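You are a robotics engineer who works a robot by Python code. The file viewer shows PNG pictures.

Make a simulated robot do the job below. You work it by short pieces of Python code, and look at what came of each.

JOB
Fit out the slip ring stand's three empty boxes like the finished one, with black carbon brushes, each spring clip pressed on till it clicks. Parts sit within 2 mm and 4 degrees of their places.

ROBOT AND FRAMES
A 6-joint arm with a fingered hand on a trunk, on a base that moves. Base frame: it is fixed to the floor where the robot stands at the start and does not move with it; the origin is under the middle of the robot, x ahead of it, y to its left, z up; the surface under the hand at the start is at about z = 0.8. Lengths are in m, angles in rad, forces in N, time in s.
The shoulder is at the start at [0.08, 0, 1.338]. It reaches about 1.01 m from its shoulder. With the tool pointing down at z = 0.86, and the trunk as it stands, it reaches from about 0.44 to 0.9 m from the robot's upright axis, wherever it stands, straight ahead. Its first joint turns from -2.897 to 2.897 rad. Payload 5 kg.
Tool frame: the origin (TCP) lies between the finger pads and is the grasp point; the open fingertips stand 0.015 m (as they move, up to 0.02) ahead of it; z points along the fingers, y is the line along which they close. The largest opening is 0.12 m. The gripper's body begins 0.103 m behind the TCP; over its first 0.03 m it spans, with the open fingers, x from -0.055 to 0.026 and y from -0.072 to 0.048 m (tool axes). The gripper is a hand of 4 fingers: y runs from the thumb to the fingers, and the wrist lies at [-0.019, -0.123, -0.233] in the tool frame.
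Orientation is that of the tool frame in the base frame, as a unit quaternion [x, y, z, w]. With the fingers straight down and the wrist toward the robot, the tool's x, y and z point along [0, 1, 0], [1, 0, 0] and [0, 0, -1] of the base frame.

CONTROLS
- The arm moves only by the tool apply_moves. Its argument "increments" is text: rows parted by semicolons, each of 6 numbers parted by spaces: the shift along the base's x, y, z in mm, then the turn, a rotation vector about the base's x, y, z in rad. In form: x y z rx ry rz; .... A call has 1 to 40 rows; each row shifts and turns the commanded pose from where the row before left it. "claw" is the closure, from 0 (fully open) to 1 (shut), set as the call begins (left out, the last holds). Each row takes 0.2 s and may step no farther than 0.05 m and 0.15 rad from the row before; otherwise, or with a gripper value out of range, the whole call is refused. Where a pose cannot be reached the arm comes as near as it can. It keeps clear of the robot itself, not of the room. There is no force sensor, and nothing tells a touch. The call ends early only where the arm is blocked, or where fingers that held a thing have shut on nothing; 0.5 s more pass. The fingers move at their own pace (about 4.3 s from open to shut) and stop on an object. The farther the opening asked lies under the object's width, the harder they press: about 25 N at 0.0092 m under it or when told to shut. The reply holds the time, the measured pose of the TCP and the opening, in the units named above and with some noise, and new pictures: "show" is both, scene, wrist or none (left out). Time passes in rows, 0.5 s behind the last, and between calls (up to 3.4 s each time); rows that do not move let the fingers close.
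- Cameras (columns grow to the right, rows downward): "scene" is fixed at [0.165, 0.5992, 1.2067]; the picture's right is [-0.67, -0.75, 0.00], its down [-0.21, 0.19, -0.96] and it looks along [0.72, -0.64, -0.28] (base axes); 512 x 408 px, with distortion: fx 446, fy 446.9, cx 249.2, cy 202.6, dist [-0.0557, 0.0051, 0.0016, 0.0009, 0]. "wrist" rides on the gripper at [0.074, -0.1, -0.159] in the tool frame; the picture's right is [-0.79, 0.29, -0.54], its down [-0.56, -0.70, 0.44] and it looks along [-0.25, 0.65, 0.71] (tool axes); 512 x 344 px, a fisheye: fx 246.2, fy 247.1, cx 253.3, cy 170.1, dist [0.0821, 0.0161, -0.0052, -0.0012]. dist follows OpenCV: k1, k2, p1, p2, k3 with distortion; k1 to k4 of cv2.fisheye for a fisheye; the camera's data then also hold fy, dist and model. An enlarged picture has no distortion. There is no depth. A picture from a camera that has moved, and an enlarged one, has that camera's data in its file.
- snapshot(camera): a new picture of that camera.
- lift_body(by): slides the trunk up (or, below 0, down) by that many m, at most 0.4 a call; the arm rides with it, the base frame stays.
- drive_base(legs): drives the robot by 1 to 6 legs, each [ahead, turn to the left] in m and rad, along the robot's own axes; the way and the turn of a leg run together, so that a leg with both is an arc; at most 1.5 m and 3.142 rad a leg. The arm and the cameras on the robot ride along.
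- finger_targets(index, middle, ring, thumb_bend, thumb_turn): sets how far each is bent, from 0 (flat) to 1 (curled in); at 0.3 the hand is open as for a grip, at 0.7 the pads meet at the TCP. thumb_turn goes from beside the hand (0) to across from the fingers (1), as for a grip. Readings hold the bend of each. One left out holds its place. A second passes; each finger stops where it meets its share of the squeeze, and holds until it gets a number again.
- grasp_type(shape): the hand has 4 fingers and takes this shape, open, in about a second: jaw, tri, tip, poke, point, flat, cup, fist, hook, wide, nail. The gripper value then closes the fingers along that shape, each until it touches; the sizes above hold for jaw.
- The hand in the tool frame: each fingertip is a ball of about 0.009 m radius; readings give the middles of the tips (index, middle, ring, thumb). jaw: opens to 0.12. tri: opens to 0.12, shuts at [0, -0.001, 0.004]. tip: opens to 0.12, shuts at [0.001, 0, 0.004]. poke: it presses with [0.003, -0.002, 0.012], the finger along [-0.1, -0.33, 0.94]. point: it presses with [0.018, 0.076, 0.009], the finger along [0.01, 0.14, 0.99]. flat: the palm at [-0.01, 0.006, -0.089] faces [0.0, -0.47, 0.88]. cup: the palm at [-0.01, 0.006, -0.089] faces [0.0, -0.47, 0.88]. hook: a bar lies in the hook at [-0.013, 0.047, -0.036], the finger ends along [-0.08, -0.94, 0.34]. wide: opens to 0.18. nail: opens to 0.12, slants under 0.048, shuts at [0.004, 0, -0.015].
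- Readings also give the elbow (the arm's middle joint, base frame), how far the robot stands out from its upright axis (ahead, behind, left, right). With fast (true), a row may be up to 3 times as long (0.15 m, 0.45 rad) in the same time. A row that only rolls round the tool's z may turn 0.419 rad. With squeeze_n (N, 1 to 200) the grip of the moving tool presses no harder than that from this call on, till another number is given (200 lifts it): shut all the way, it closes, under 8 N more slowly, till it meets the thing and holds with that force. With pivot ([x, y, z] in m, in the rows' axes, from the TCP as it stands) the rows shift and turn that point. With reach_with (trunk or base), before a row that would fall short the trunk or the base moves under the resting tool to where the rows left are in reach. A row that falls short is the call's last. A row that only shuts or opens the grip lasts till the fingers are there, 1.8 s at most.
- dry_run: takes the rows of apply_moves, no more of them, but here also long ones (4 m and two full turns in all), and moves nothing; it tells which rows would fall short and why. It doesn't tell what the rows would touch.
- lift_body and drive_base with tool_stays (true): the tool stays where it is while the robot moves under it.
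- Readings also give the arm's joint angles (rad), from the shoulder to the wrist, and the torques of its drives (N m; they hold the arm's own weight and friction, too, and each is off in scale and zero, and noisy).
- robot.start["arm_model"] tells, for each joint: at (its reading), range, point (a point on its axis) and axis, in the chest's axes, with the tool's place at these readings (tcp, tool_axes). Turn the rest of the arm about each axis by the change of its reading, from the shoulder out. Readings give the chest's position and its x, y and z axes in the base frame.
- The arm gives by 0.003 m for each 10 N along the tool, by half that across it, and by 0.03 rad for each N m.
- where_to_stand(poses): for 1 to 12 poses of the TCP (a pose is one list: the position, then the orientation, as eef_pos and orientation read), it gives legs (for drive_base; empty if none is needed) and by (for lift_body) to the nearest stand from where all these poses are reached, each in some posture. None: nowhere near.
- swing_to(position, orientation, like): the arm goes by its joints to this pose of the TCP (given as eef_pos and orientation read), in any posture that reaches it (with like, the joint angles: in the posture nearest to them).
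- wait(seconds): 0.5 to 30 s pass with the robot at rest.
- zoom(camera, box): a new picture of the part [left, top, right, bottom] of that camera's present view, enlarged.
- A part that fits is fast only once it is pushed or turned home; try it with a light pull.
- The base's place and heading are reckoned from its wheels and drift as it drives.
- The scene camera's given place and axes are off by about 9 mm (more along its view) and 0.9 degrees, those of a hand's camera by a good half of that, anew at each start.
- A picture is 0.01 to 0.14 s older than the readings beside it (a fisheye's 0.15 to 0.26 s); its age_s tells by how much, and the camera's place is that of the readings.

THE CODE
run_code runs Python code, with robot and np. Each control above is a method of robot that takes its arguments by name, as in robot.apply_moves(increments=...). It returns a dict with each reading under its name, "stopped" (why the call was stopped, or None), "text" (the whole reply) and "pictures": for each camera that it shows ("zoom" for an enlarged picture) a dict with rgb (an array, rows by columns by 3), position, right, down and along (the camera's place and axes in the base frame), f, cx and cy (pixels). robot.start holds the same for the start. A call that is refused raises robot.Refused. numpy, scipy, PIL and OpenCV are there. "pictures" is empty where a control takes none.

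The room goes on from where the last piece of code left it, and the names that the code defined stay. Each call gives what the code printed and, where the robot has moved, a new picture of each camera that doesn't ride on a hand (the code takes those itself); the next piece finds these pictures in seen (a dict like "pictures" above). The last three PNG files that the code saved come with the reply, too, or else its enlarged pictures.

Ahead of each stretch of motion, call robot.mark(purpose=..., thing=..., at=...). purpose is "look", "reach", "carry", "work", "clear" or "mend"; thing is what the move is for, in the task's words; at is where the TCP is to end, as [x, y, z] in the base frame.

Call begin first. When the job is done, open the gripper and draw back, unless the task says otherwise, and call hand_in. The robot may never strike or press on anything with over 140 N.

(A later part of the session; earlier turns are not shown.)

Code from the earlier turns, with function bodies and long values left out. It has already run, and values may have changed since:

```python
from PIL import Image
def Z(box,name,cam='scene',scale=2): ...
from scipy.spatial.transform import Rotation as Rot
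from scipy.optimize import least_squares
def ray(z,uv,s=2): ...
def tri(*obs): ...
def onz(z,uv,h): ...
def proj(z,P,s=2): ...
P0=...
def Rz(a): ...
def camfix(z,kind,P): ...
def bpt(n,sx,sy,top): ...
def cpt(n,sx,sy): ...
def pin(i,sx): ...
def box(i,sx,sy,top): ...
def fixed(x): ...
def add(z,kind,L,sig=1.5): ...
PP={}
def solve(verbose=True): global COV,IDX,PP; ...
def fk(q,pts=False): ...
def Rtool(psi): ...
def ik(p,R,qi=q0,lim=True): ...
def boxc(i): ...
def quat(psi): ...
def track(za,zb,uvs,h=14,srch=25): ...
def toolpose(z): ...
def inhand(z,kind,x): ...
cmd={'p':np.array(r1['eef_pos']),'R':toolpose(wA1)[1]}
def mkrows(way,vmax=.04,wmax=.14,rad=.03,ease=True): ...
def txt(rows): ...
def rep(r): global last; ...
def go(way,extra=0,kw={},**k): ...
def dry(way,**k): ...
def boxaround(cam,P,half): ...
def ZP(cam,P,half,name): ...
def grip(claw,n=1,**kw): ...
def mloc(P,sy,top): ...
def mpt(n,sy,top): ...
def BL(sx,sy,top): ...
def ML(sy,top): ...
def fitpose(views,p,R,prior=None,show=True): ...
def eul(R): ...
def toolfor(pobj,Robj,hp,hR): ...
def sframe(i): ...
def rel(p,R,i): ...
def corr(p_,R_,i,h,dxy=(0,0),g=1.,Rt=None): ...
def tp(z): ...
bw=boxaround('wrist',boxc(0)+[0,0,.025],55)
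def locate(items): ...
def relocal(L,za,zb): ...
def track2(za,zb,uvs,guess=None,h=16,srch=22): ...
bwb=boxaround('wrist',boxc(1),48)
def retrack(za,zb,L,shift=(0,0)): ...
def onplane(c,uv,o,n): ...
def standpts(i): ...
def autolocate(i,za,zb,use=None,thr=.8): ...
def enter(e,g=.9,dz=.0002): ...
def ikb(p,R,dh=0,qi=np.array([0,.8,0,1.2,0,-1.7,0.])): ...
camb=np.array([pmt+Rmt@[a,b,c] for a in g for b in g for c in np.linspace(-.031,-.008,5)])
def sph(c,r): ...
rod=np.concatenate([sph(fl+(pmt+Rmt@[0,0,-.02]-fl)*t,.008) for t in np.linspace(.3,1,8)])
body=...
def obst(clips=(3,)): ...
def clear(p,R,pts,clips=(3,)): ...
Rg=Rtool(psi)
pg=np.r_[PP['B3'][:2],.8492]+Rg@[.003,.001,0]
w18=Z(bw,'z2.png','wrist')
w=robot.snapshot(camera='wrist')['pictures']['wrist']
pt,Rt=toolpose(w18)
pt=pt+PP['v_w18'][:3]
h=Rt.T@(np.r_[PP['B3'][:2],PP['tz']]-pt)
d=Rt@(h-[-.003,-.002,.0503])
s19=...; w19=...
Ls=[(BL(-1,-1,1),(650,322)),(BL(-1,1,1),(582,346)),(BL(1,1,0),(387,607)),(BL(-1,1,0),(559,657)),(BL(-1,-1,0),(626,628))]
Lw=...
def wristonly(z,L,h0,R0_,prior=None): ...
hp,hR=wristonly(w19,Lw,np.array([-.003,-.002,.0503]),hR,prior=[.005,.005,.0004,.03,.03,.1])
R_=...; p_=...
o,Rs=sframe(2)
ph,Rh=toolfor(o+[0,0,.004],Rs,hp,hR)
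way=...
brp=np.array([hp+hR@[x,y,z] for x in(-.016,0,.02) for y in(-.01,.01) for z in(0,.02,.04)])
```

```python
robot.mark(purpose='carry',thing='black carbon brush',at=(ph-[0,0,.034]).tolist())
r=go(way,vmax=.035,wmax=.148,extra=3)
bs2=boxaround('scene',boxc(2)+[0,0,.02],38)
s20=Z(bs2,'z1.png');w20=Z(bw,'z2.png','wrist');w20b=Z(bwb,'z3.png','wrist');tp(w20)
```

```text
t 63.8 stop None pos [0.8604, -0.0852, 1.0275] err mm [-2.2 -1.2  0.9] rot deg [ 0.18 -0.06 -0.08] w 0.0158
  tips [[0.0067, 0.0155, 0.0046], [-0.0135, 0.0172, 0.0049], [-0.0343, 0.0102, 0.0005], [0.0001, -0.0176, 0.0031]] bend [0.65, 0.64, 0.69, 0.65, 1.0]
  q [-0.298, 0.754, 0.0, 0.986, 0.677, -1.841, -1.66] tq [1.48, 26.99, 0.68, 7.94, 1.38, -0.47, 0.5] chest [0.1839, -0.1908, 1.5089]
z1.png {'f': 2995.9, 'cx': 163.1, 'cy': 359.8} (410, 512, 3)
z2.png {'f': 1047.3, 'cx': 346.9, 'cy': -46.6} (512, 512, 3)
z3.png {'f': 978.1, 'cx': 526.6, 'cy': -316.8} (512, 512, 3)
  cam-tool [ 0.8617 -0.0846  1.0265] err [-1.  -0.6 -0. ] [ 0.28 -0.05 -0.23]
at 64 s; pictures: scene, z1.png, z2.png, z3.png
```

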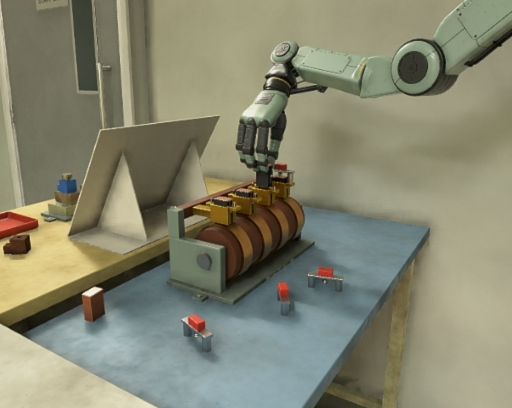

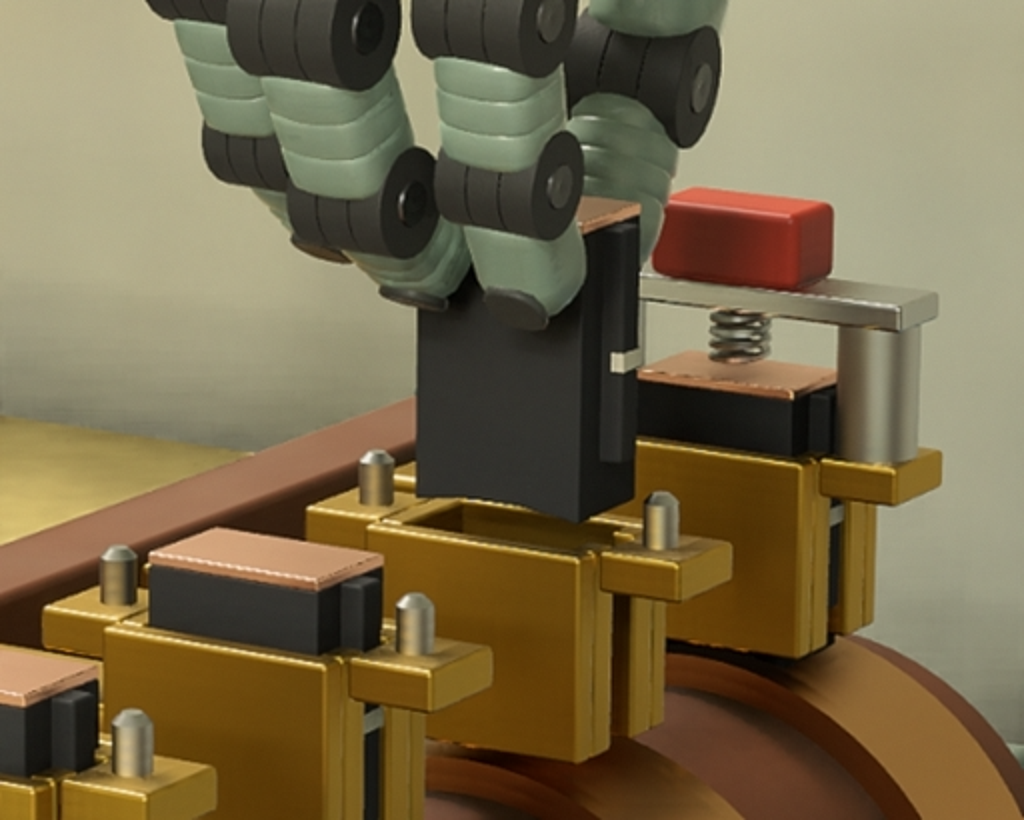

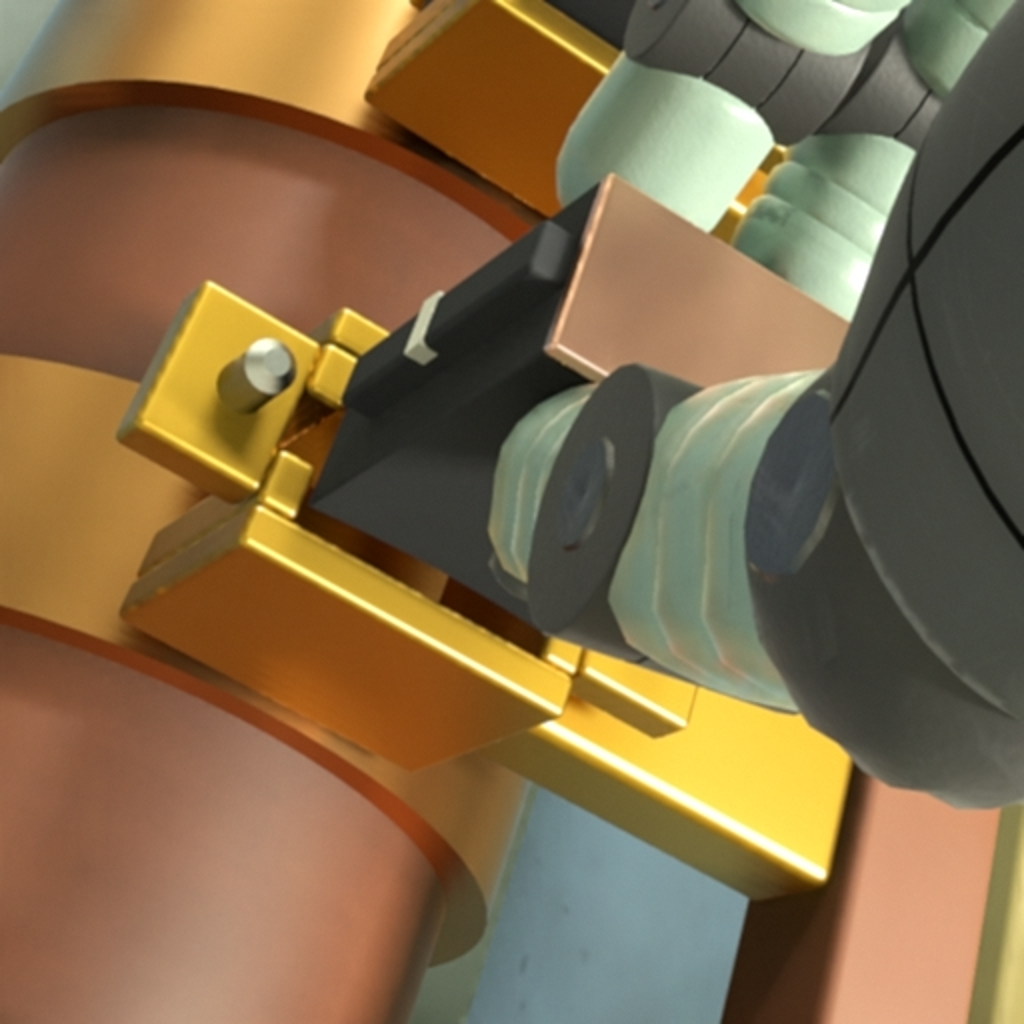

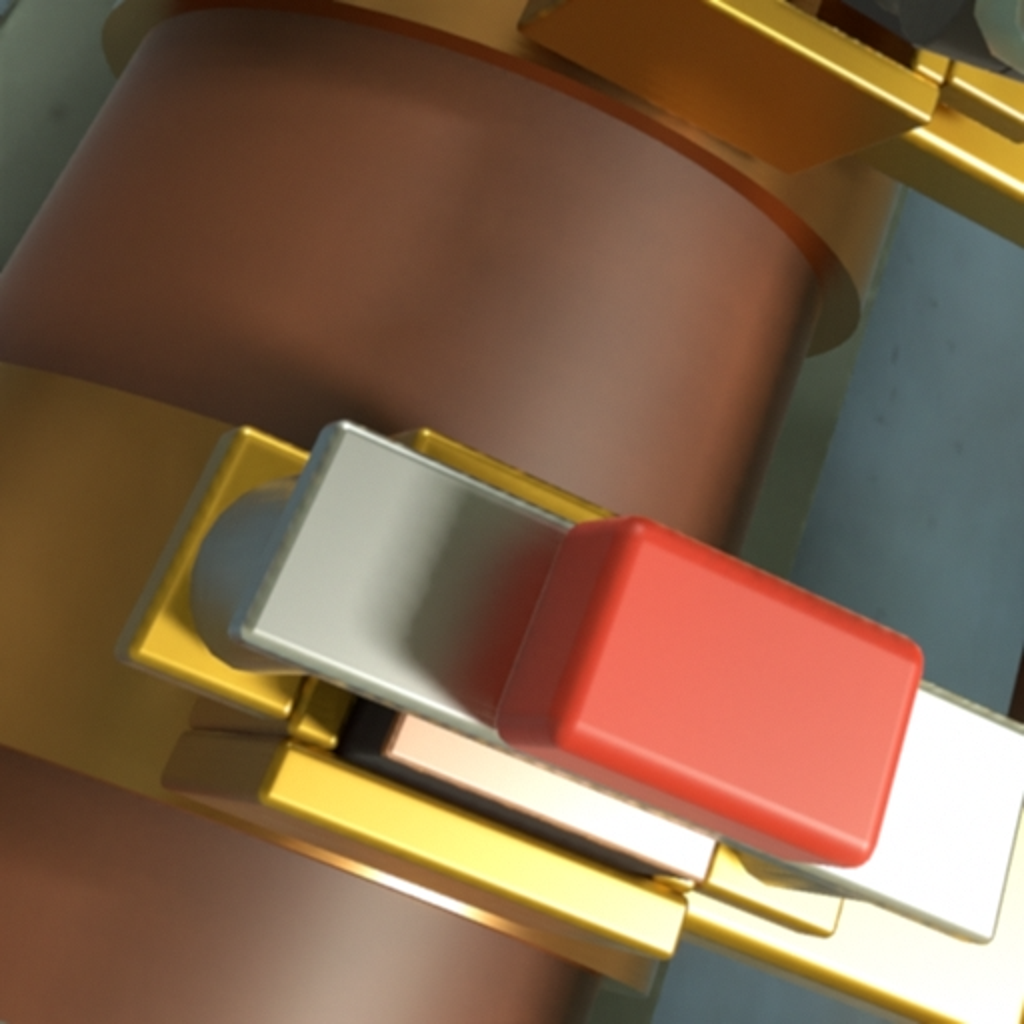

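```python
use2=([0,2,3,4,5],[2,4,5])
it20=autolocate(2,w20,w20b,use=use2)
Ls=[(BL(1,1,1),(641,205)),(BL(1,-1,0),(579,523)),(BL(1,1,0),(635,499)),(BL(-1,-1,0),(416,496)),(ML(-1,1),(624,355)),(ML(-1,0),(624,372)),(ML(1,1),(643,349)),(ML(1,0),(643,366)),((BL(-1,-1,1),BL(-1,-1,0)),(417,320))]
Lw=[(BL(1,-1,1),(613,173)),(BL(1,1,1),(551,343)),(BL(1,1,0),(310,503)),(ML(1,1),(420,340)),(ML(1,0),(403,351)),(ML(-1,1),(442,290)),((BL(1,-1,1),BL(-1,-1,1)),(849,322)),((BL(1,1,1),BL(-1,1,1)),(603,376))]
print(proj(camfix(s20,'s',PP),np.array([pin(2,-1)(PP),pin(2,1)(PP)])))
p_,R_=fitpose([(camfix(s20,'s',PP),Ls,1.5),(camfix(w20,'t',PP),Lw,2)],boxc(2),Rs);rel(p_,R_,2)
```

```text
[(0, [272.0, 362.0], 0.89), (2, [245.0, 543.0], 0.98), (3, [561.0, 717.0], 0.76), (4, [119.0, 615.0], 0.96), (5, [414.0, 769.0], 0.63)]
[(2, [422.0, 425.0], 0.85), (4, [266.0, 799.0], 0.98), (5, [673.0, 957.0], 0.98)]
 view [-0.8  0.4  0.6  0.1  0.6 -1. ] [[1.9, -0.0], [-3.4, -2.0], [-2.0, 2.4], [2.6, 1.7], [-4.3, -1.1], [0.0, -0.8]]
[[376.8424 451.1254]
 [661.9952 493.1829]]
 res [[-1.0, -1.8], [-1.4, -0.7], [-0.7, -1.5], [0.0, 0.7], [-1.6, -1.2], [-1.9, 0.8], [-2.3, -2.4], [-2.7, -0.5], [0.5], [-3.2, -0.6], [-0.5, 0.4], [-3.0, -2.0], [-2.8, 1.6], [-1.0, 1.4], [-4.1, -0.5], [-0.8], [1.1]] sd mm [0.16 0.2  0.1 ] deg [0.25 0.22 0.4 ]
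  rel mm [ 1.63 -0.07  4.58] ypr [0.16 0.41 0.68]
at 64 s; pictures: none, as the robot has not moved
```

```python
r=go([corr(p_,R_,2,.001,dxy=(.0002,0),g=0)],vmax=.006,extra=2)
s21=Z(bs2,'z1.png');w21=Z(bw,'z2.png','wrist');w21b=robot.zoom(camera='wrist',box=bwb)['pictures']['zoom'];tp(w21)
autolocate(2,w21,w21b,use=use2)
t=track2(s20,s21,[(624,363),(560,185),(412,205),(515,310)],[(616,383),(552,205),(404,225),(507,330)]);sh=[x[0]-u for x,u in zip(t,[(624,363),(560,185),(412,205),(515,310)])];print(np.round(sh,1))
print([(x[0]-l[1]).round(1) for x,l in zip(track2(w20,w21,[l[1] for l in Lw[:6]]),Lw)])
p_,R_=fitpose([(camfix(s21,'s',PP),[(m,np.array(u)+sh[0]) for m,u in Ls],1.5),(camfix(w21,'t',PP),Lw,2)],boxc(2),Rs);rel(p_,R_,2)
```

```text
t 64.5 stop None pos [0.8629, -0.0856, 1.025] err mm [-1.1 -1.9  2. ] rot deg [ 0.18 -0.06 -0.08] w 0.0158
  tips [[0.0067, 0.0155, 0.0046], [-0.0135, 0.0172, 0.0049], [-0.0343, 0.0102, 0.0005], [0.0001, -0.0176, 0.0031]] bend [0.65, 0.64, 0.69, 0.65, 1.0]
  q [-0.298, 0.759, 0.0, 0.967, 0.675, -1.831, -1.669] tq [1.62, 27.21, 0.87, 7.82, 1.41, -0.41, 0.54] chest [0.1837, -0.191, 1.5089]
z1.png {'f': 2995.9, 'cx': 163.1, 'cy': 359.8} (410, 512, 3)
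z2.png {'f': 1047.3, 'cx': 346.9, 'cy': -46.6} (512, 512, 3)
  cam-tool [ 0.8624 -0.0853  1.0243] err [-1.6 -1.6  1.3] [ 0.25 -0.07 -0.14]
[(0, [279.0, 342.0], 0.89), (2, [250.0, 526.0], 0.99), (3, [569.0, 704.0], 0.7), (4, [122.0, 601.0], 0.95), (5, [421.0, 756.0], 0.6)]
[(2, [425.0, 413.0], 0.86), (4, [265.0, 792.0], 0.98), (5, [679.0, 953.0], 0.99)]
 view [-0.4  1.2 -1.   0.4  0.7 -1.3] [[1.5, 0.8], [-2.6, -2.3], [-1.5, 0.8], [2.7, 1.2], [-4.2, -1.8], [-0.2, -0.7]]
[[-6.1 16.7]
 [-5.7 17.8]
 [-5.4 17. ]
 [-6.4 17.3]]
[array([0.1, 0.2]), array([-0., -0.]), array([  4. , -16.6]), array([0., 0.]), array([-0.1, -0.1]), array([-0.,  0.])]
 res [[0.4, -0.6], [-1.1, -0.4], [-0.2, -1.1], [0.9, 0.2], [-0.7, -0.4], [-1.1, 1.6], [-1.4, -1.5], [-1.9, 0.4], [2.0], [-1.2, -0.6], [0.6, 1.0], [-1.3, -2.1], [-1.3, 1.7], [0.6, 1.4], [-2.3, -0.6], [0.1], [1.1]] sd mm [0.16 0.2  0.1 ] deg [0.25 0.22 0.38]
  rel mm [0.35 0.37 1.38] ypr [0.09 0.55 0.5 ]
at 65 s; pictures: scene, z1.png, z2.png
```

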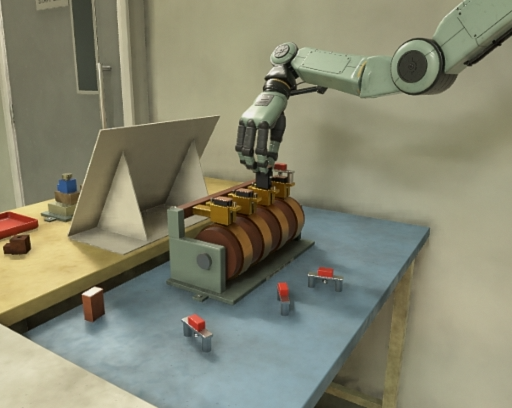

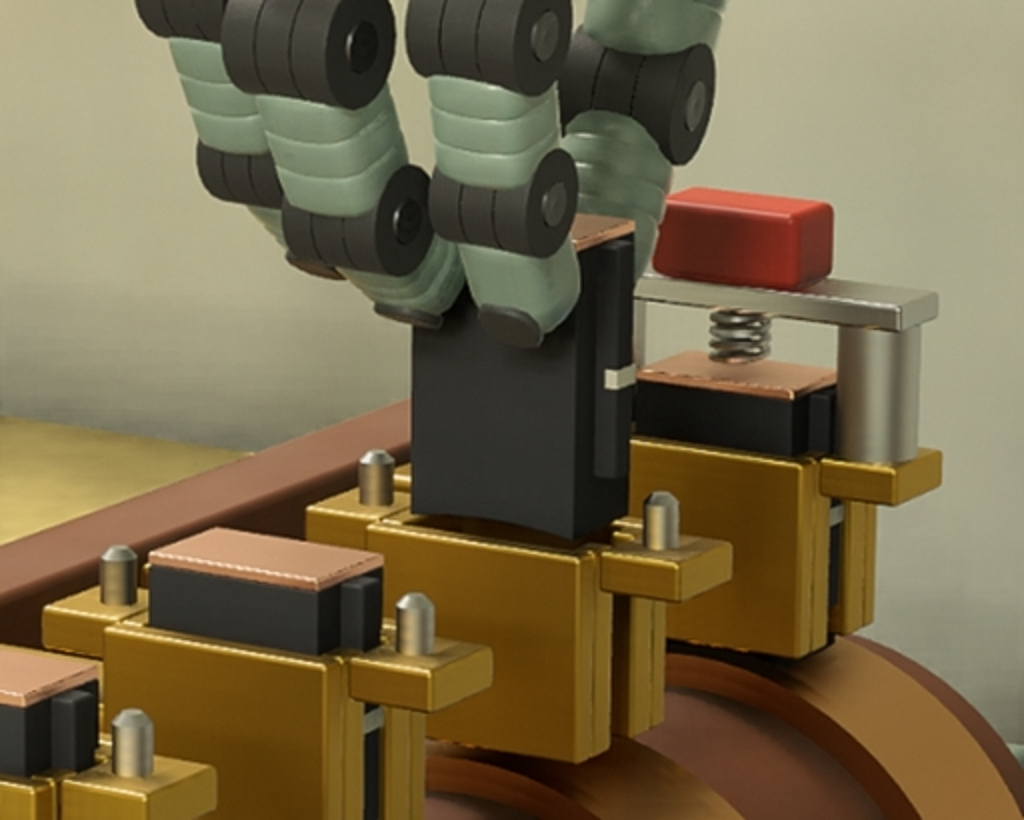

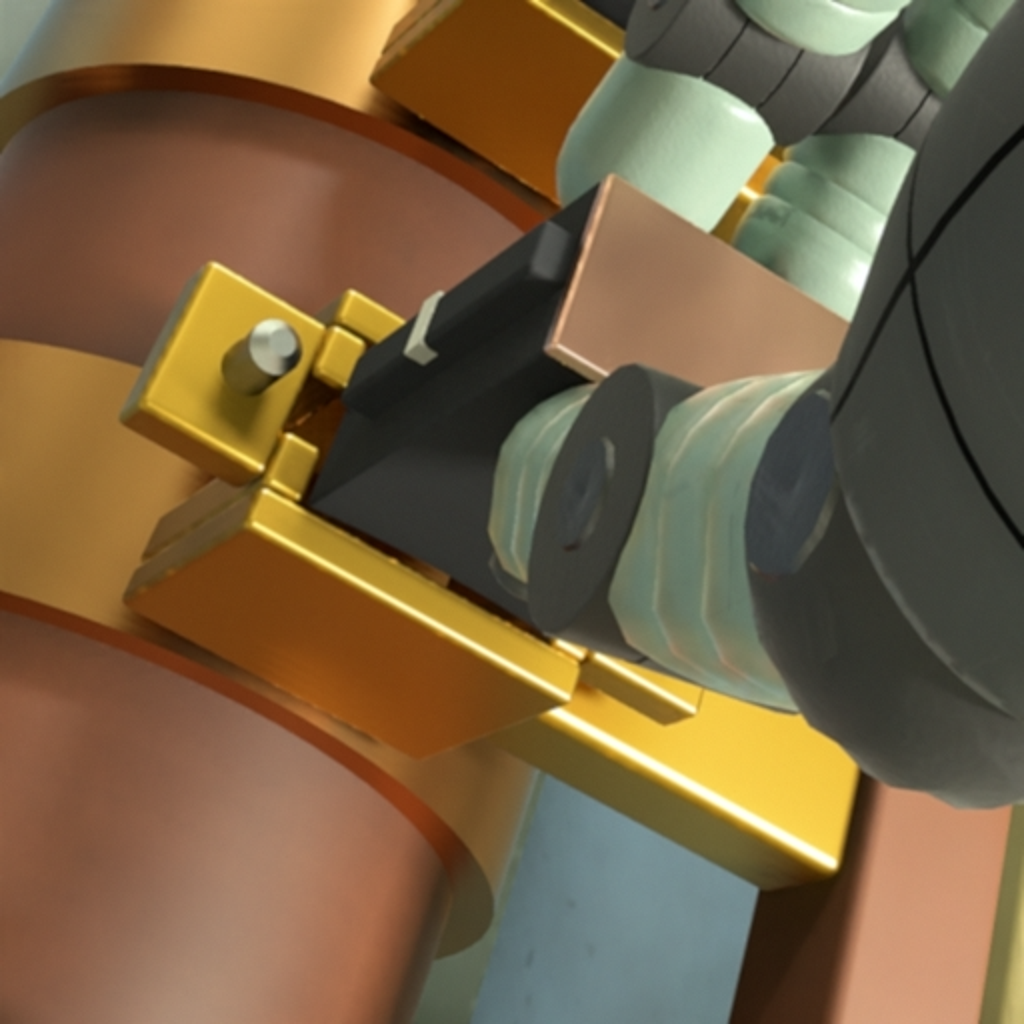

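```python
enter(Rs.T@(p_-boxc(2)),dz=.0006)
s22=Z(bs2,'z1.png');w22=Z(bw,'z2.png','wrist')
dm=track2(s21,s22,[(618,380)],[(616,412)])[0][0]-[618,380];dh=track2(w21,w22,[(420,340)])[0][0]-[420,340];print(dm,dh)
if dm[1]>29 and np.abs(dh).max()<9:
    r=go([(cmd['p']-[0,0,.0255],cmd['R'])],vmax=.007)
    s22=Z(bs2,'z1.png');w22=Z(bw,'z2.png','wrist')
```

```text
t 65.7 stop None pos [0.8639, -0.0841, 1.0165] err mm [-0.3 -0.8 -0.4] rot deg [ 0.18 -0.06 -0.08] w 0.0158
  tips [[0.0067, 0.0155, 0.0046], [-0.0135, 0.0172, 0.0049], [-0.0343, 0.0102, 0.0005], [0.0001, -0.0176, 0.0031]] bend [0.65, 0.64, 0.69, 0.65, 1.0]
  q [-0.3, 0.761, 0.0, 0.942, 0.672, -1.812, -1.681] tq [1.59, 28.08, 0.6, 8.0, 1.39, -0.43, 0.42] chest [0.1837, -0.1909, 1.5089]
z1.png {'f': 2995.9, 'cx': 163.1, 'cy': 359.8} (410, 512, 3)
z2.png {'f': 1047.3, 'cx': 346.9, 'cy': -46.6} (512, 512, 3)
[-5.5228 40.3923] [-0.152  -1.2098]
t 67.1 stop None pos [0.8624, -0.0842, 0.9931] err mm [-1.8 -0.9  1.7] rot deg [ 0.18 -0.06 -0.08] w 0.0136
  tips [[0.0081, 0.0159, 0.0045], [-0.0149, 0.0164, 0.0049], [-0.0343, 0.0102, 0.0005], [-0.0001, -0.0186, 0.0043]] bend [0.65, 0.65, 0.69, 0.65, 1.0]
  q [-0.3, 0.763, 0.0, 0.869, 0.661, -1.756, -1.728] tq [1.69, 27.41, 0.74, 7.92, 1.5, -0.43, 0.44] chest [0.1836, -0.191, 1.5089]
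z1.png {'f': 2995.9, 'cx': 163.1, 'cy': 359.8} (410, 512, 3)
z2.png {'f': 1047.3, 'cx': 346.9, 'cy': -46.6} (512, 512, 3)
at 67 s; pictures: scene, z1.png, z2.png
```

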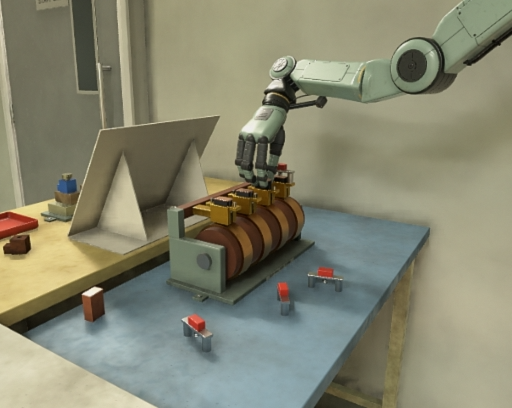

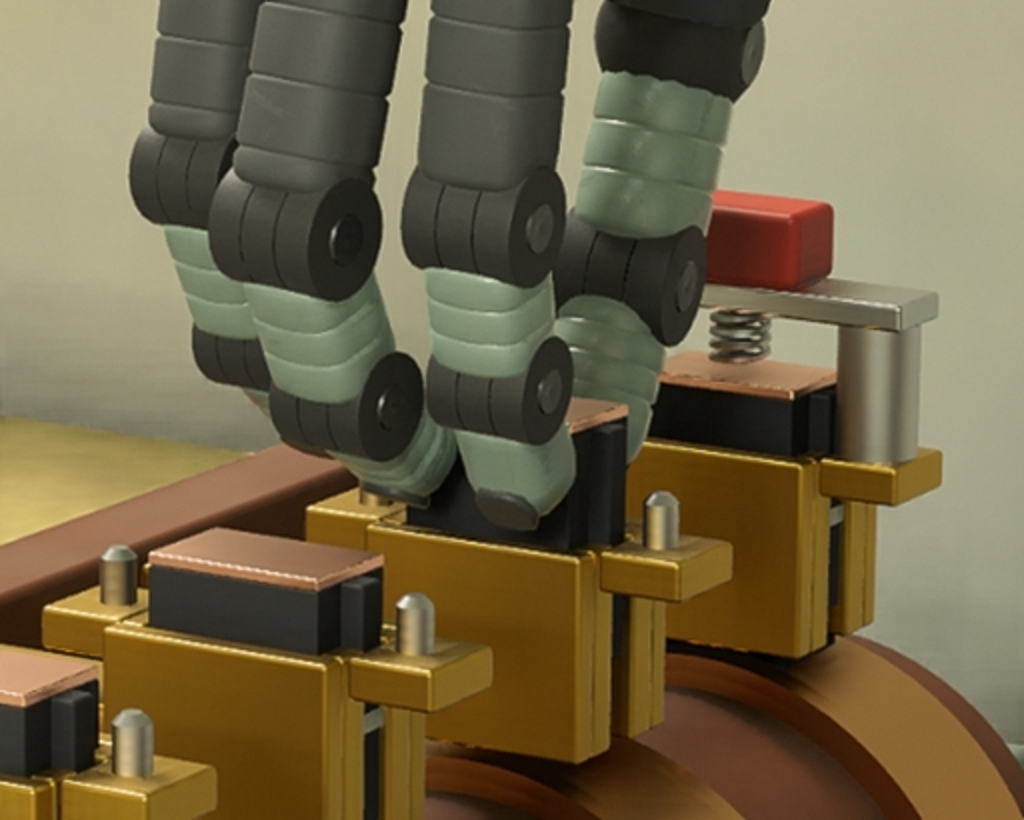

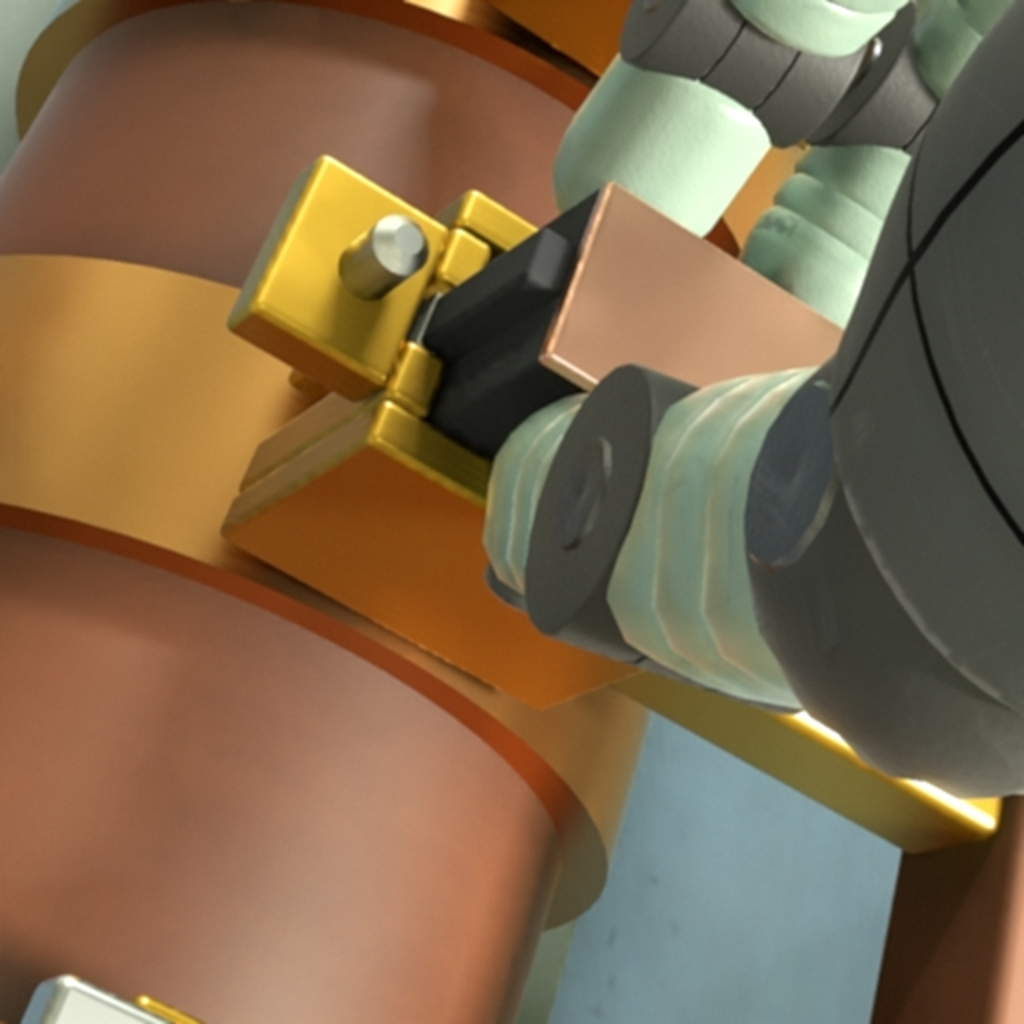

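```python
robot.mark(purpose='clear',thing='black carbon brush',at=(cmd['p']+[0,0,.04]).tolist())
r=grip(0.68)
s23=Z(bs2,'z1.png')
def clipgrasp(n):
    Rg=Rtool(np.degrees(PP[n][2])+90-2);return np.r_[PP[n][:2],.8388]+Rg@[.003,.0015,0]+[.0004,.0008,0],Rg
pg,Rg=clipgrasp('C3')
way=[(cmd['p']+[0,0,.04],cmd['R']),(np.array([.765,-.085,1.025]),Rtool(110)),(pg+[0,0,.08],Rg),(pg,Rg)]
dry(way,vmax=.035)
for p,R in mkrows(way,vmax=.035)[1]: print(p,[round(clear(p,R,x)) for x in(camb,rod,body)],ikb(p,R)[0].round(2))
```

```text
t 68.7 stop None pos [0.8626, -0.084, 0.993] err mm [-1.6 -0.7  1.6] rot deg [ 0.18 -0.06 -0.08] w 0.0361
  tips [[0.008, 0.0282, 0.0049], [-0.0142, 0.0288, 0.0049], [-0.0356, 0.0282, 0.0016], [0.0005, -0.0283, 0.0045]] bend [0.57, 0.57, 0.57, 0.58, 1.0]
  q [-0.3, 0.763, 0.0, 0.867, 0.661, -1.754, -1.728] tq [1.55, 27.11, 0.55, 7.12, 1.38, -0.5, 0.45] chest [0.1836, -0.1909, 1.5089]
z1.png {'f': 2995.9, 'cx': 163.1, 'cy': 359.8} (410, 512, 3)
13 would fall short: row 5 (row 5: joint 5 at its end (1 is at the shoulder); short by 0.016 m and 0.017 rad; another posture of the arm reaches the last pose; with reach_with the robot looks for a place from which the rows are in reach)
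fingertips at the last pose, as now bent (base frame): [[0.642, -0.047, 0.835], [0.661, -0.036, 0.835], [0.681, -0.027, 0.839], [0.675, -0.095, 0.836]]
[ 0.8642 -0.0833  0.9914] [147, 135, 4] [-0.3   0.77  0.    0.85  0.66 -1.75 -1.73]
[ 0.8642 -0.0833  0.9961] [151, 139, 5] [-0.3   0.77  0.    0.87  0.66 -1.76 -1.72]
[ 0.8626 -0.0833  1.0245] [177, 168, 26] [-0.3   0.76  0.    0.97  0.67 -1.83 -1.67]
[ 0.8363 -0.0838  1.0296] [191, 175, 30] [-0.31  0.69  0.    1.12  0.68 -1.91 -1.63]
[ 0.8034 -0.0843  1.0275] [203, 179, 31] [-0.31  0.6   0.    1.27  0.69 -1.98 -1.61]
[ 0.7709 -0.0847  1.0243] [215, 187, 34] [-0.32  0.53  0.    1.4   0.7  -2.03 -1.59]
[ 0.7459 -0.0818  1.0052] [211, 181, 36] [-0.33  0.46  0.    1.45  0.69 -2.04 -1.62]
[ 0.7231 -0.078   0.9814] [205, 172, 51] [-0.34  0.4   0.    1.48  0.68 -2.02 -1.65]
[ 0.7003 -0.0742  0.9577] [202, 167, 55] [-0.35  0.34  0.    1.5   0.67 -2.   -1.69]
[ 0.6775 -0.0704  0.9339] [205, 168, 72] [-0.37  0.28  0.    1.52  0.66 -1.97 -1.73]
[ 0.663  -0.068   0.9068] [204, 163, 86] [-0.38  0.24  0.    1.49  0.64 -1.92 -1.78]
[ 0.6629 -0.068   0.8737] [193, 148, 81] [-0.38  0.24  0.    1.39  0.62 -1.85 -1.84]
[ 0.6629 -0.068   0.8435] [179, 135, 64] [-0.38  0.25  0.    1.29  0.61 -1.77 -1.89]
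[ 0.6629 -0.068   0.8388] [177, 132, 62] [-0.38  0.25  0.    1.28  0.61 -1.76 -1.9 ]
at 69 s; pictures: scene, z1.png
```

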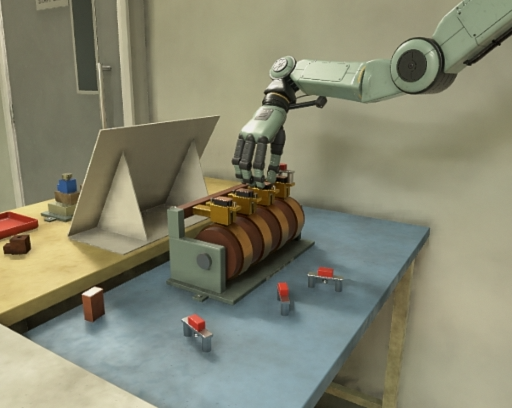

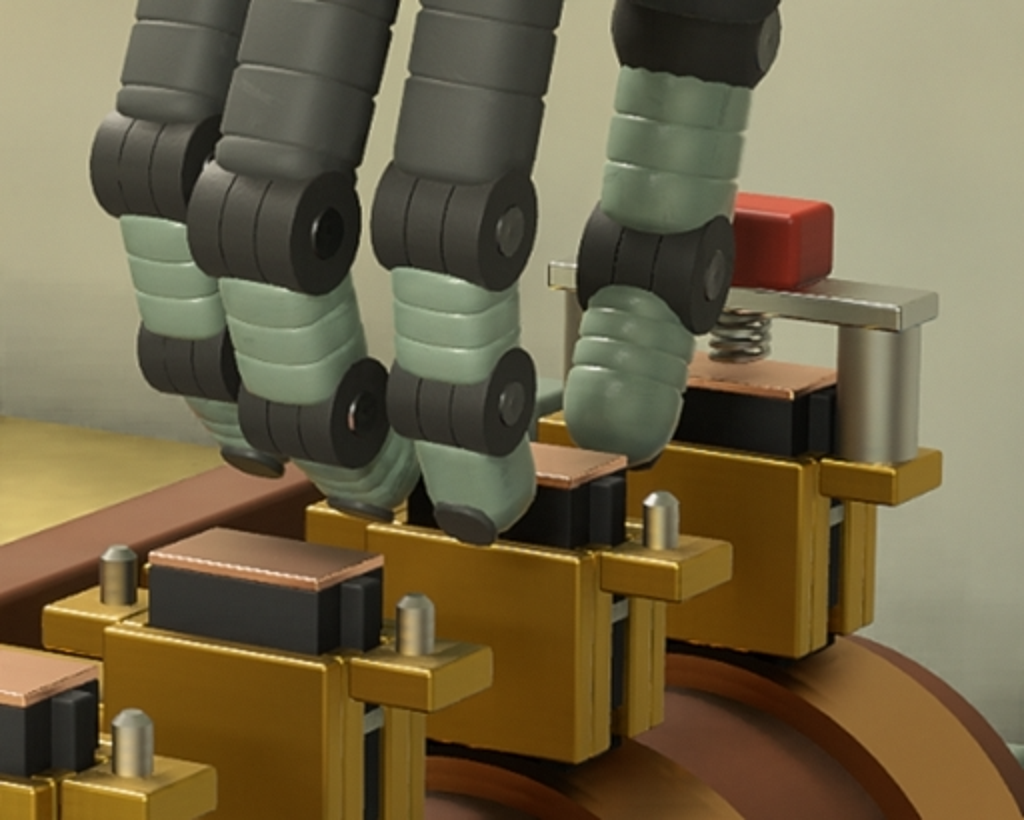

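```python
way=[(cmd['p']+[0,0,.036],cmd['R']),(np.array([.77,-.083,1.015]),Rtool(100)),(pg+[0,0,.075],Rtool(113)),(pg+[0,0,.025],Rg),(pg,Rg)]
rows,out=mkrows(way,vmax=.035);d=robot.dry_run(increments=txt(rows))['text'];print(d,min(ikb(p,R)[0][5] for p,R in out))
if d.startswith('every'):
    robot.mark(purpose='reach',thing='spring clip',at=pg.tolist())
    r=go(way,vmax=.035,extra=1)
    bs=boxaround('scene',np.r_[PP['C3'][:2],.83],36)
    s24=Z(bs,'z1.png');w24=Z(bw,'z2.png','wrist');tp(w24)
```

```text
every row is in reach
fingertips at the last pose, as now bent (base frame): [[0.642, -0.047, 0.835], [0.661, -0.036, 0.835], [0.681, -0.027, 0.839], [0.675, -0.095, 0.836]] -1.9477260456086631
t 71.4 stop None pos [0.6633, -0.0679, 0.8386] err mm [ 0.4  0.1 -0.2] rot deg [ 0.08  0.14 -0.05] w 0.0362
  tips [[0.008, 0.0282, 0.0049], [-0.0142, 0.0288, 0.0049], [-0.0356, 0.0282, 0.0016], [0.0005, -0.0283, 0.0045]] bend [0.57, 0.57, 0.57, 0.58, 1.0]
  q [-0.375, 0.257, 0.0, 1.272, 0.609, -1.765, -1.902] tq [1.39, 15.82, 0.66, 7.52, 1.22, -0.67, 0.42] chest [0.1832, -0.1909, 1.5089]
z1.png {'f': 3147.8, 'cx': -288.2, 'cy': -303.1} (410, 512, 3)
z2.png {'f': 1047.3, 'cx': 346.9, 'cy': -46.6} (512, 512, 3)
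  cam-tool [ 0.6643 -0.0684  0.8391] err [ 1.4 -0.4  0.3] [ 0.18  0.23 -0.01]
at 71 s; pictures: scene, z1.png, z2.png
```

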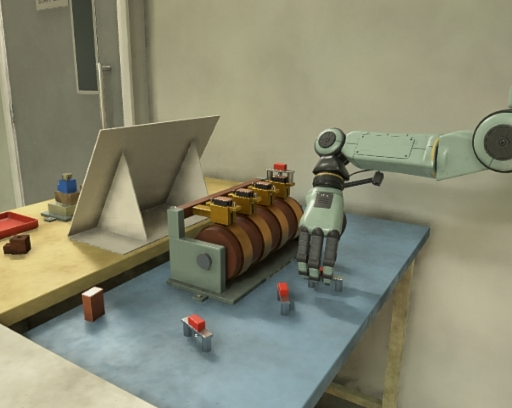

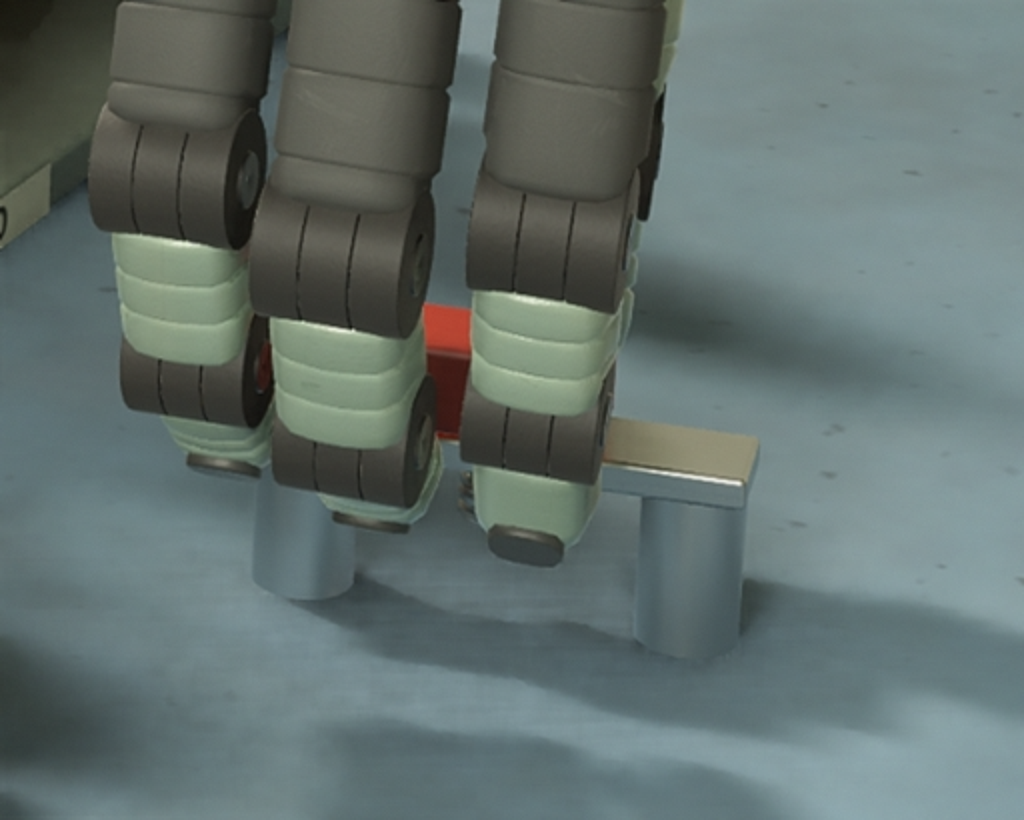

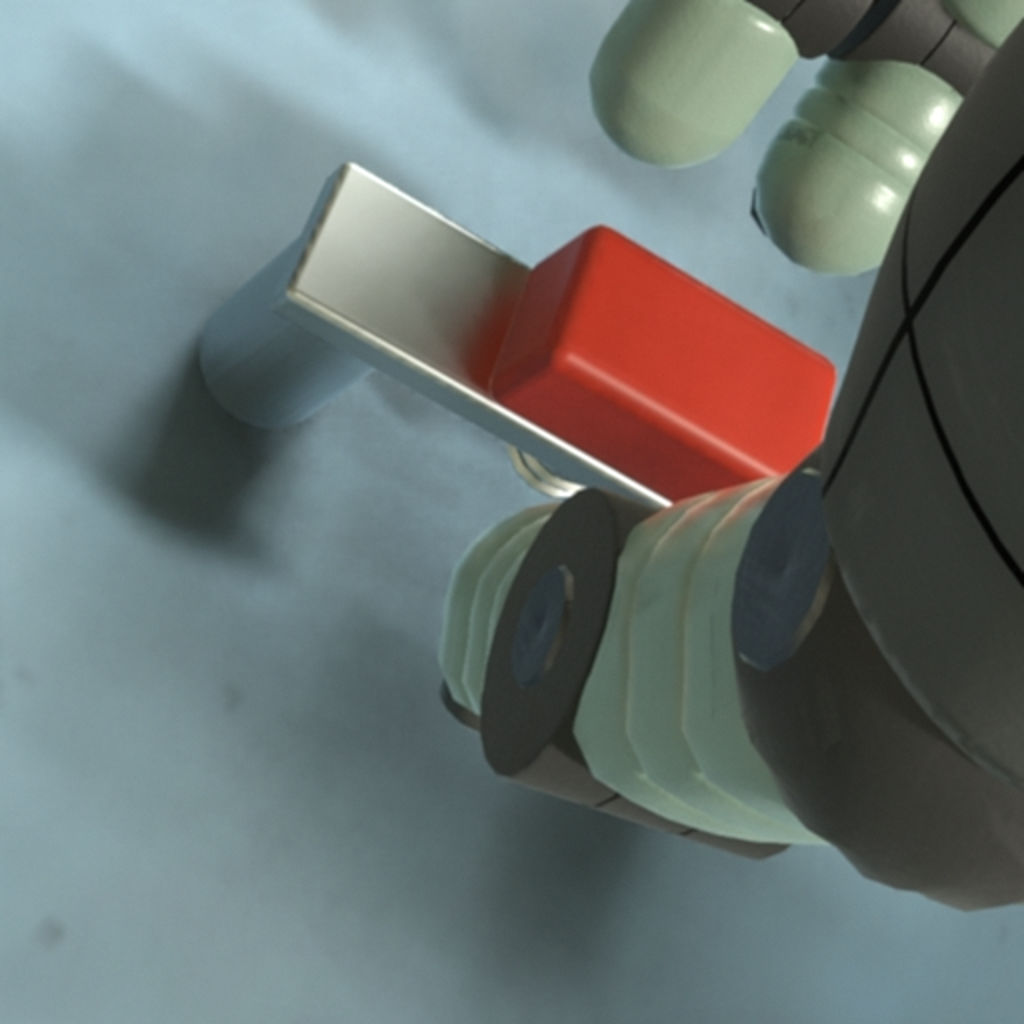

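```python
P0['v_w24']=([0]*6,[.001]*3+[.0025]*3)
add(w24,'w24',[(cpt('C3',-1,1),(350,161)),(cpt('C3',-1,-1),(290,292))],2)
PP.pop('v_t',None);solve(False);print(PP['v_w24'],PP['C3'],PP['cd'])
pt,Rt=toolpose(w24);pt=pt+PP['v_w24'][:3];pc=np.r_[PP['C3'][:2],PP['tz']];Rc=Rz(PP['C3'][2]+np.pi)
h=Rt.T@(pc-pt);print(h,eul(Rt.T@Rc))
c=camfix(w24,'w24',PP)
for uv in[(603,224),(562,356),(837,366)]: print(1000*Rc.T@(onz(c,uv,pc[2]+.0415)-pc))
for uv in[(200,352),(262,429),(215,398)]: x=1000*Rc.T@(onz(c,uv,pc[2])-pc);print(x,np.linalg.norm(x-[28.05,0,0]))
d=Rt@(h-[-.003,-.0015,.0403]);print(d)
if np.abs(d).max()<.003:
    d[:2]*=np.abs(d[:2])>.001
    r=robot.apply_moves(increments=txt([np.r_[1000*d,0,0,0]]+[np.zeros(6)]*5),claw=1.0,squeeze_n=18);cmd['p']=cmd['p']+d;rep(r)
    s25=Z(bs,'z1.png');w25=Z(bw,'z2.png','wrist');tp(w25)
```

```text
[-0.001   0.0004  0.0004  0.0008  0.001   0.0006] [ 0.6662 -0.069   0.5046] [0.071  0.0152 0.0284]
[-0.0022 -0.0024  0.0404] [  -2.05   -0.11 -179.73]
[13.9297 -7.5228 41.5   ]
[13.4793  6.8026 41.5   ]
[-14.2048  -7.4898  41.5   ]
[34.7101  3.346   0.    ] 7.4533338552052
[25.4823  7.4124  0.    ] 7.844560965163797
[31.2731  6.9042  0.    ] 7.6194419879331745
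[-0.0003 -0.0012 -0.0001]
t 73.1 stop None pos [0.6632, -0.0699, 0.8394] err mm [ 0.3 -0.7  0.7] rot deg [ 0.08  0.14 -0.05] w 0.0097
  tips [[0.0087, 0.0143, 0.005], [-0.0147, 0.0139, 0.0041], [-0.0358, 0.0081, 0.0002], [0.0008, -0.0149, 0.0033]] bend [0.66, 0.67, 0.7, 0.66, 1.0]
  q [-0.372, 0.255, 0.0, 1.276, 0.609, -1.765, -1.904] tq [1.35, 16.65, 0.77, 7.05, 1.27, -0.86, 0.45] chest [0.1834, -0.191, 1.5089]
z1.png {'f': 3147.8, 'cx': -288.2, 'cy': -303.1} (410, 512, 3)
z2.png {'f': 1047.3, 'cx': 346.9, 'cy': -46.6} (512, 512, 3)
  cam-tool [ 0.6631 -0.0705  0.8392] err [ 0.2 -1.3  0.5] [ 0.23  0.06 -0.05]
at 73 s; pictures: scene, z1.png, z2.png
```

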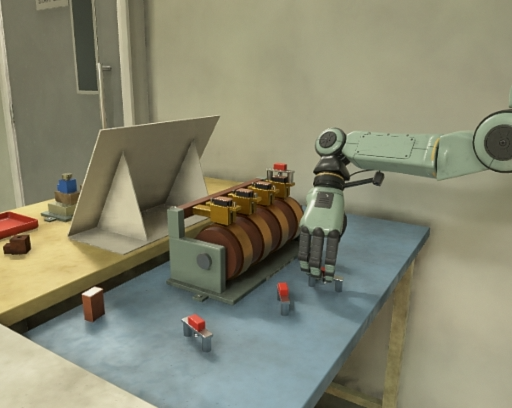

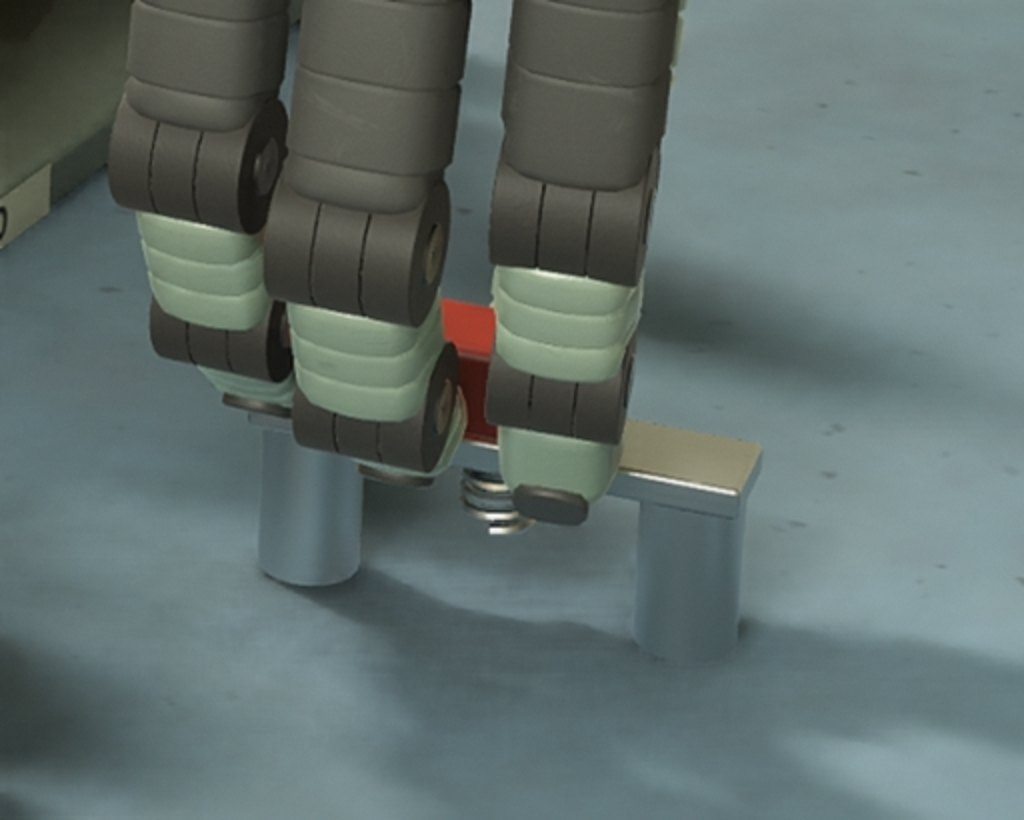

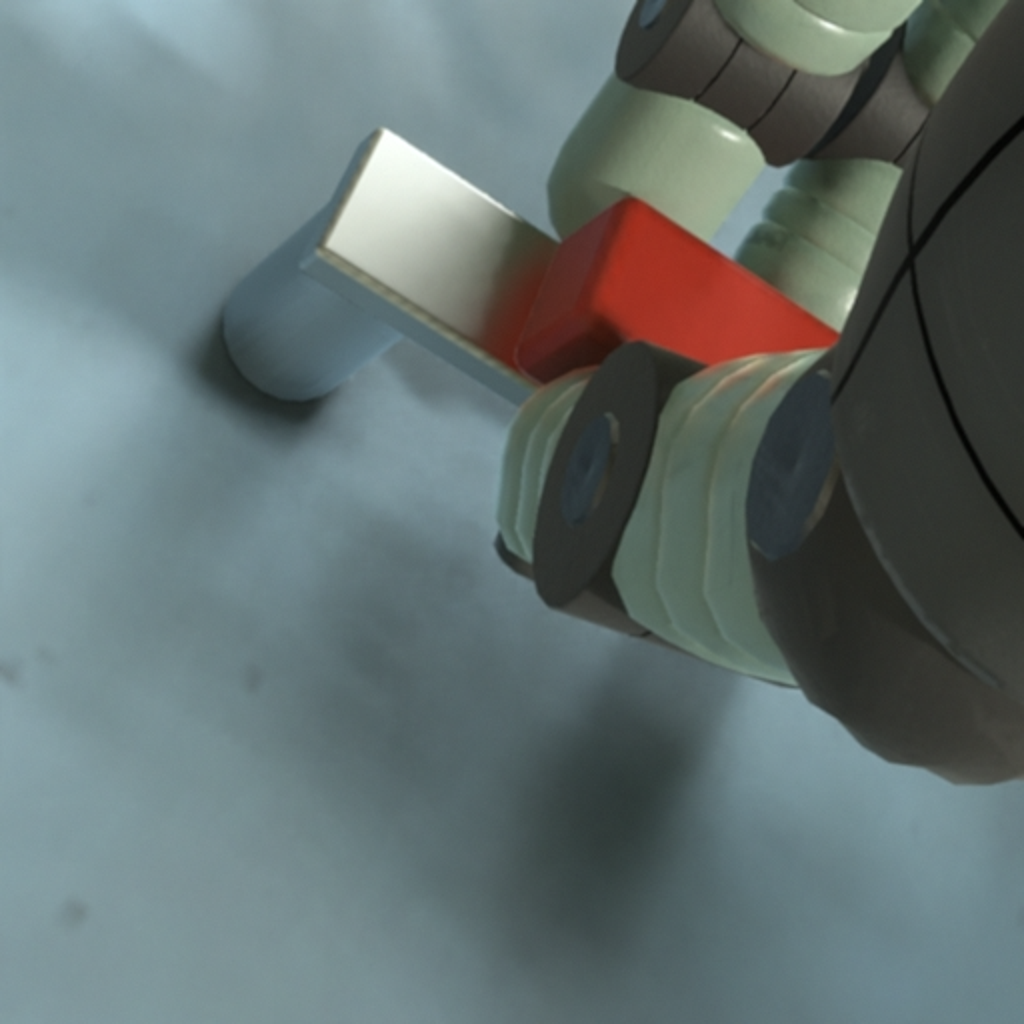

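```python
SR=.0076
def CL(sx,sy,z=None): return np.array([sx*PP['cd'][0]/2,sy*PP['cd'][1]/2,PP['cd'][2] if z is None else z])
def RL(sx,sy): return np.array([sx*.01405,sy*.0075,.0415])
th=np.linspace(0,2*np.pi,181)
def fitclip(views,p,R,prior=None,show=True):
    def res(x,raw=False):
        Rr=Rot.from_rotvec(x[3:6]).as_matrix()@R;pp=p+x[:3];o=[]
        for c,L,sg in views:
            for m,uv in L:
                if isinstance(m[0],str):
                    c0=pp+Rr@[m[1]*PP['sd'][1],0,0]
                    if m[0]=='cyl':
                        a,d=ray(c,uv);n=np.cross(d,Rr[:,2]);n/=np.linalg.norm(n)
                        e=np.array([(abs((c0-a)@n)-SR)*2*c['f']/((c0-a)@c['along'])])
                    else:
                        q=proj(c,c0+SR*(np.outer(np.cos(th),Rr[:,0])+np.outer(np.sin(th),Rr[:,1])))
                        k=np.linalg.norm((q[1:]+q[:-1])/2-uv,axis=1).argmin();t=q[k+1]-q[k];t/=np.linalg.norm(t);d=np.array(uv)-q[k];e=np.array([t[0]*d[1]-t[1]*d[0]])
                else:
                    m=np.array(m);q=proj(c,np.atleast_2d(m)@Rr.T+pp)
                    if m.ndim==1: e=q[0]-uv
                    else:
                        t=(q[1]-q[0])/np.linalg.norm(q[1]-q[0]);d=np.array(uv)-q[0];e=np.array([t[0]*d[1]-t[1]*d[0]])
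                o.append(e if raw else e/sg)
        if raw: return o
        if prior is not None: o.append(x/np.array(prior))
        return np.concatenate(o)
    s=least_squares(res,np.zeros(6),x_scale=[.001]*3+[.02]*3,loss='soft_l1',f_scale=2)
    sd=np.sqrt(np.diag(np.linalg.inv(s.jac.T@s.jac)))
    if show: print(' res',[e.round(1).tolist() for e in res(s.x,True)],'sd mm',(sd[:3]*1000).round(2),'deg',np.degrees(sd[3:]).round(2))
    return p+s.x[:3],Rot.from_rotvec(s.x[3:]).as_matrix()@R
Ls=[(CL(1,1),(763,447)),(CL(1,-1),(740,491)),(CL(1,-1,.024),(739,518)),(('cyl',1),(636,600)),(('cyl',1),(741,600)),(('rim',1),(688,660)),(('cyl',-1),(260,530)),(('cyl',-1),(361,530)),(('rim',-1),(310,586))]
Lw=[(CL(1,-1),(383,126)),(CL(1,1),(319,250)),(RL(1,-1),(632,195)),((RL(1,-1),RL(-1,-1)),(838,334)),((CL(1,-1),CL(-1,-1)),(558,240)),(('rim',1),(223,325)),(('rim',1),(245,377)),(('rim',1),(292,401))]
p_,R_=fitclip([(camfix(s25,'s',PP),Ls,1.5),(camfix(w25,'w',PP),Lw,3)],pc,Rc);print(p_,eul(R_))
pt,Rt=toolpose(w25);hp,hR=Rt.T@(p_-pt),Rt.T@R_;print(hp,eul(hR))
p2,R2=fitclip([(camfix(w25,'w',PP),Lw,2)],pc,Rc);print(p2,eul(R2))
```

```text
res [[-1.6, -2.9], [0.2, -0.1], [-0.8, 0.5], [-1.1], [-1.9], [-0.1], [-3.0], [-0.3], [-0.1], [-1.6, -0.6], [-1.3, -4.6], [-5.1, -2.1], [-2.7], [-3.3], [0.1], [0.6], [1.1]] sd mm [0.14 0.24 0.13] deg [0.49 0.26 0.33]
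[ 0.6665 -0.0699  0.7997] [-154.87    0.69    2.32]
[-0.0032 -0.0011  0.0395] [   1.69   -0.66 -177.45]
 res [[-0.1, -0.1], [-0.1, -0.1], [0.5, -0.2], [0.4], [-1.5], [0.1], [0.2], [0.3]] sd mm [0.3  0.68 1.19] deg [0.55 0.47 0.48]
[ 0.6664 -0.0708  0.8019] [-154.15    0.32    1.5 ]
at 73 s; pictures: none, as the robot has not moved
```

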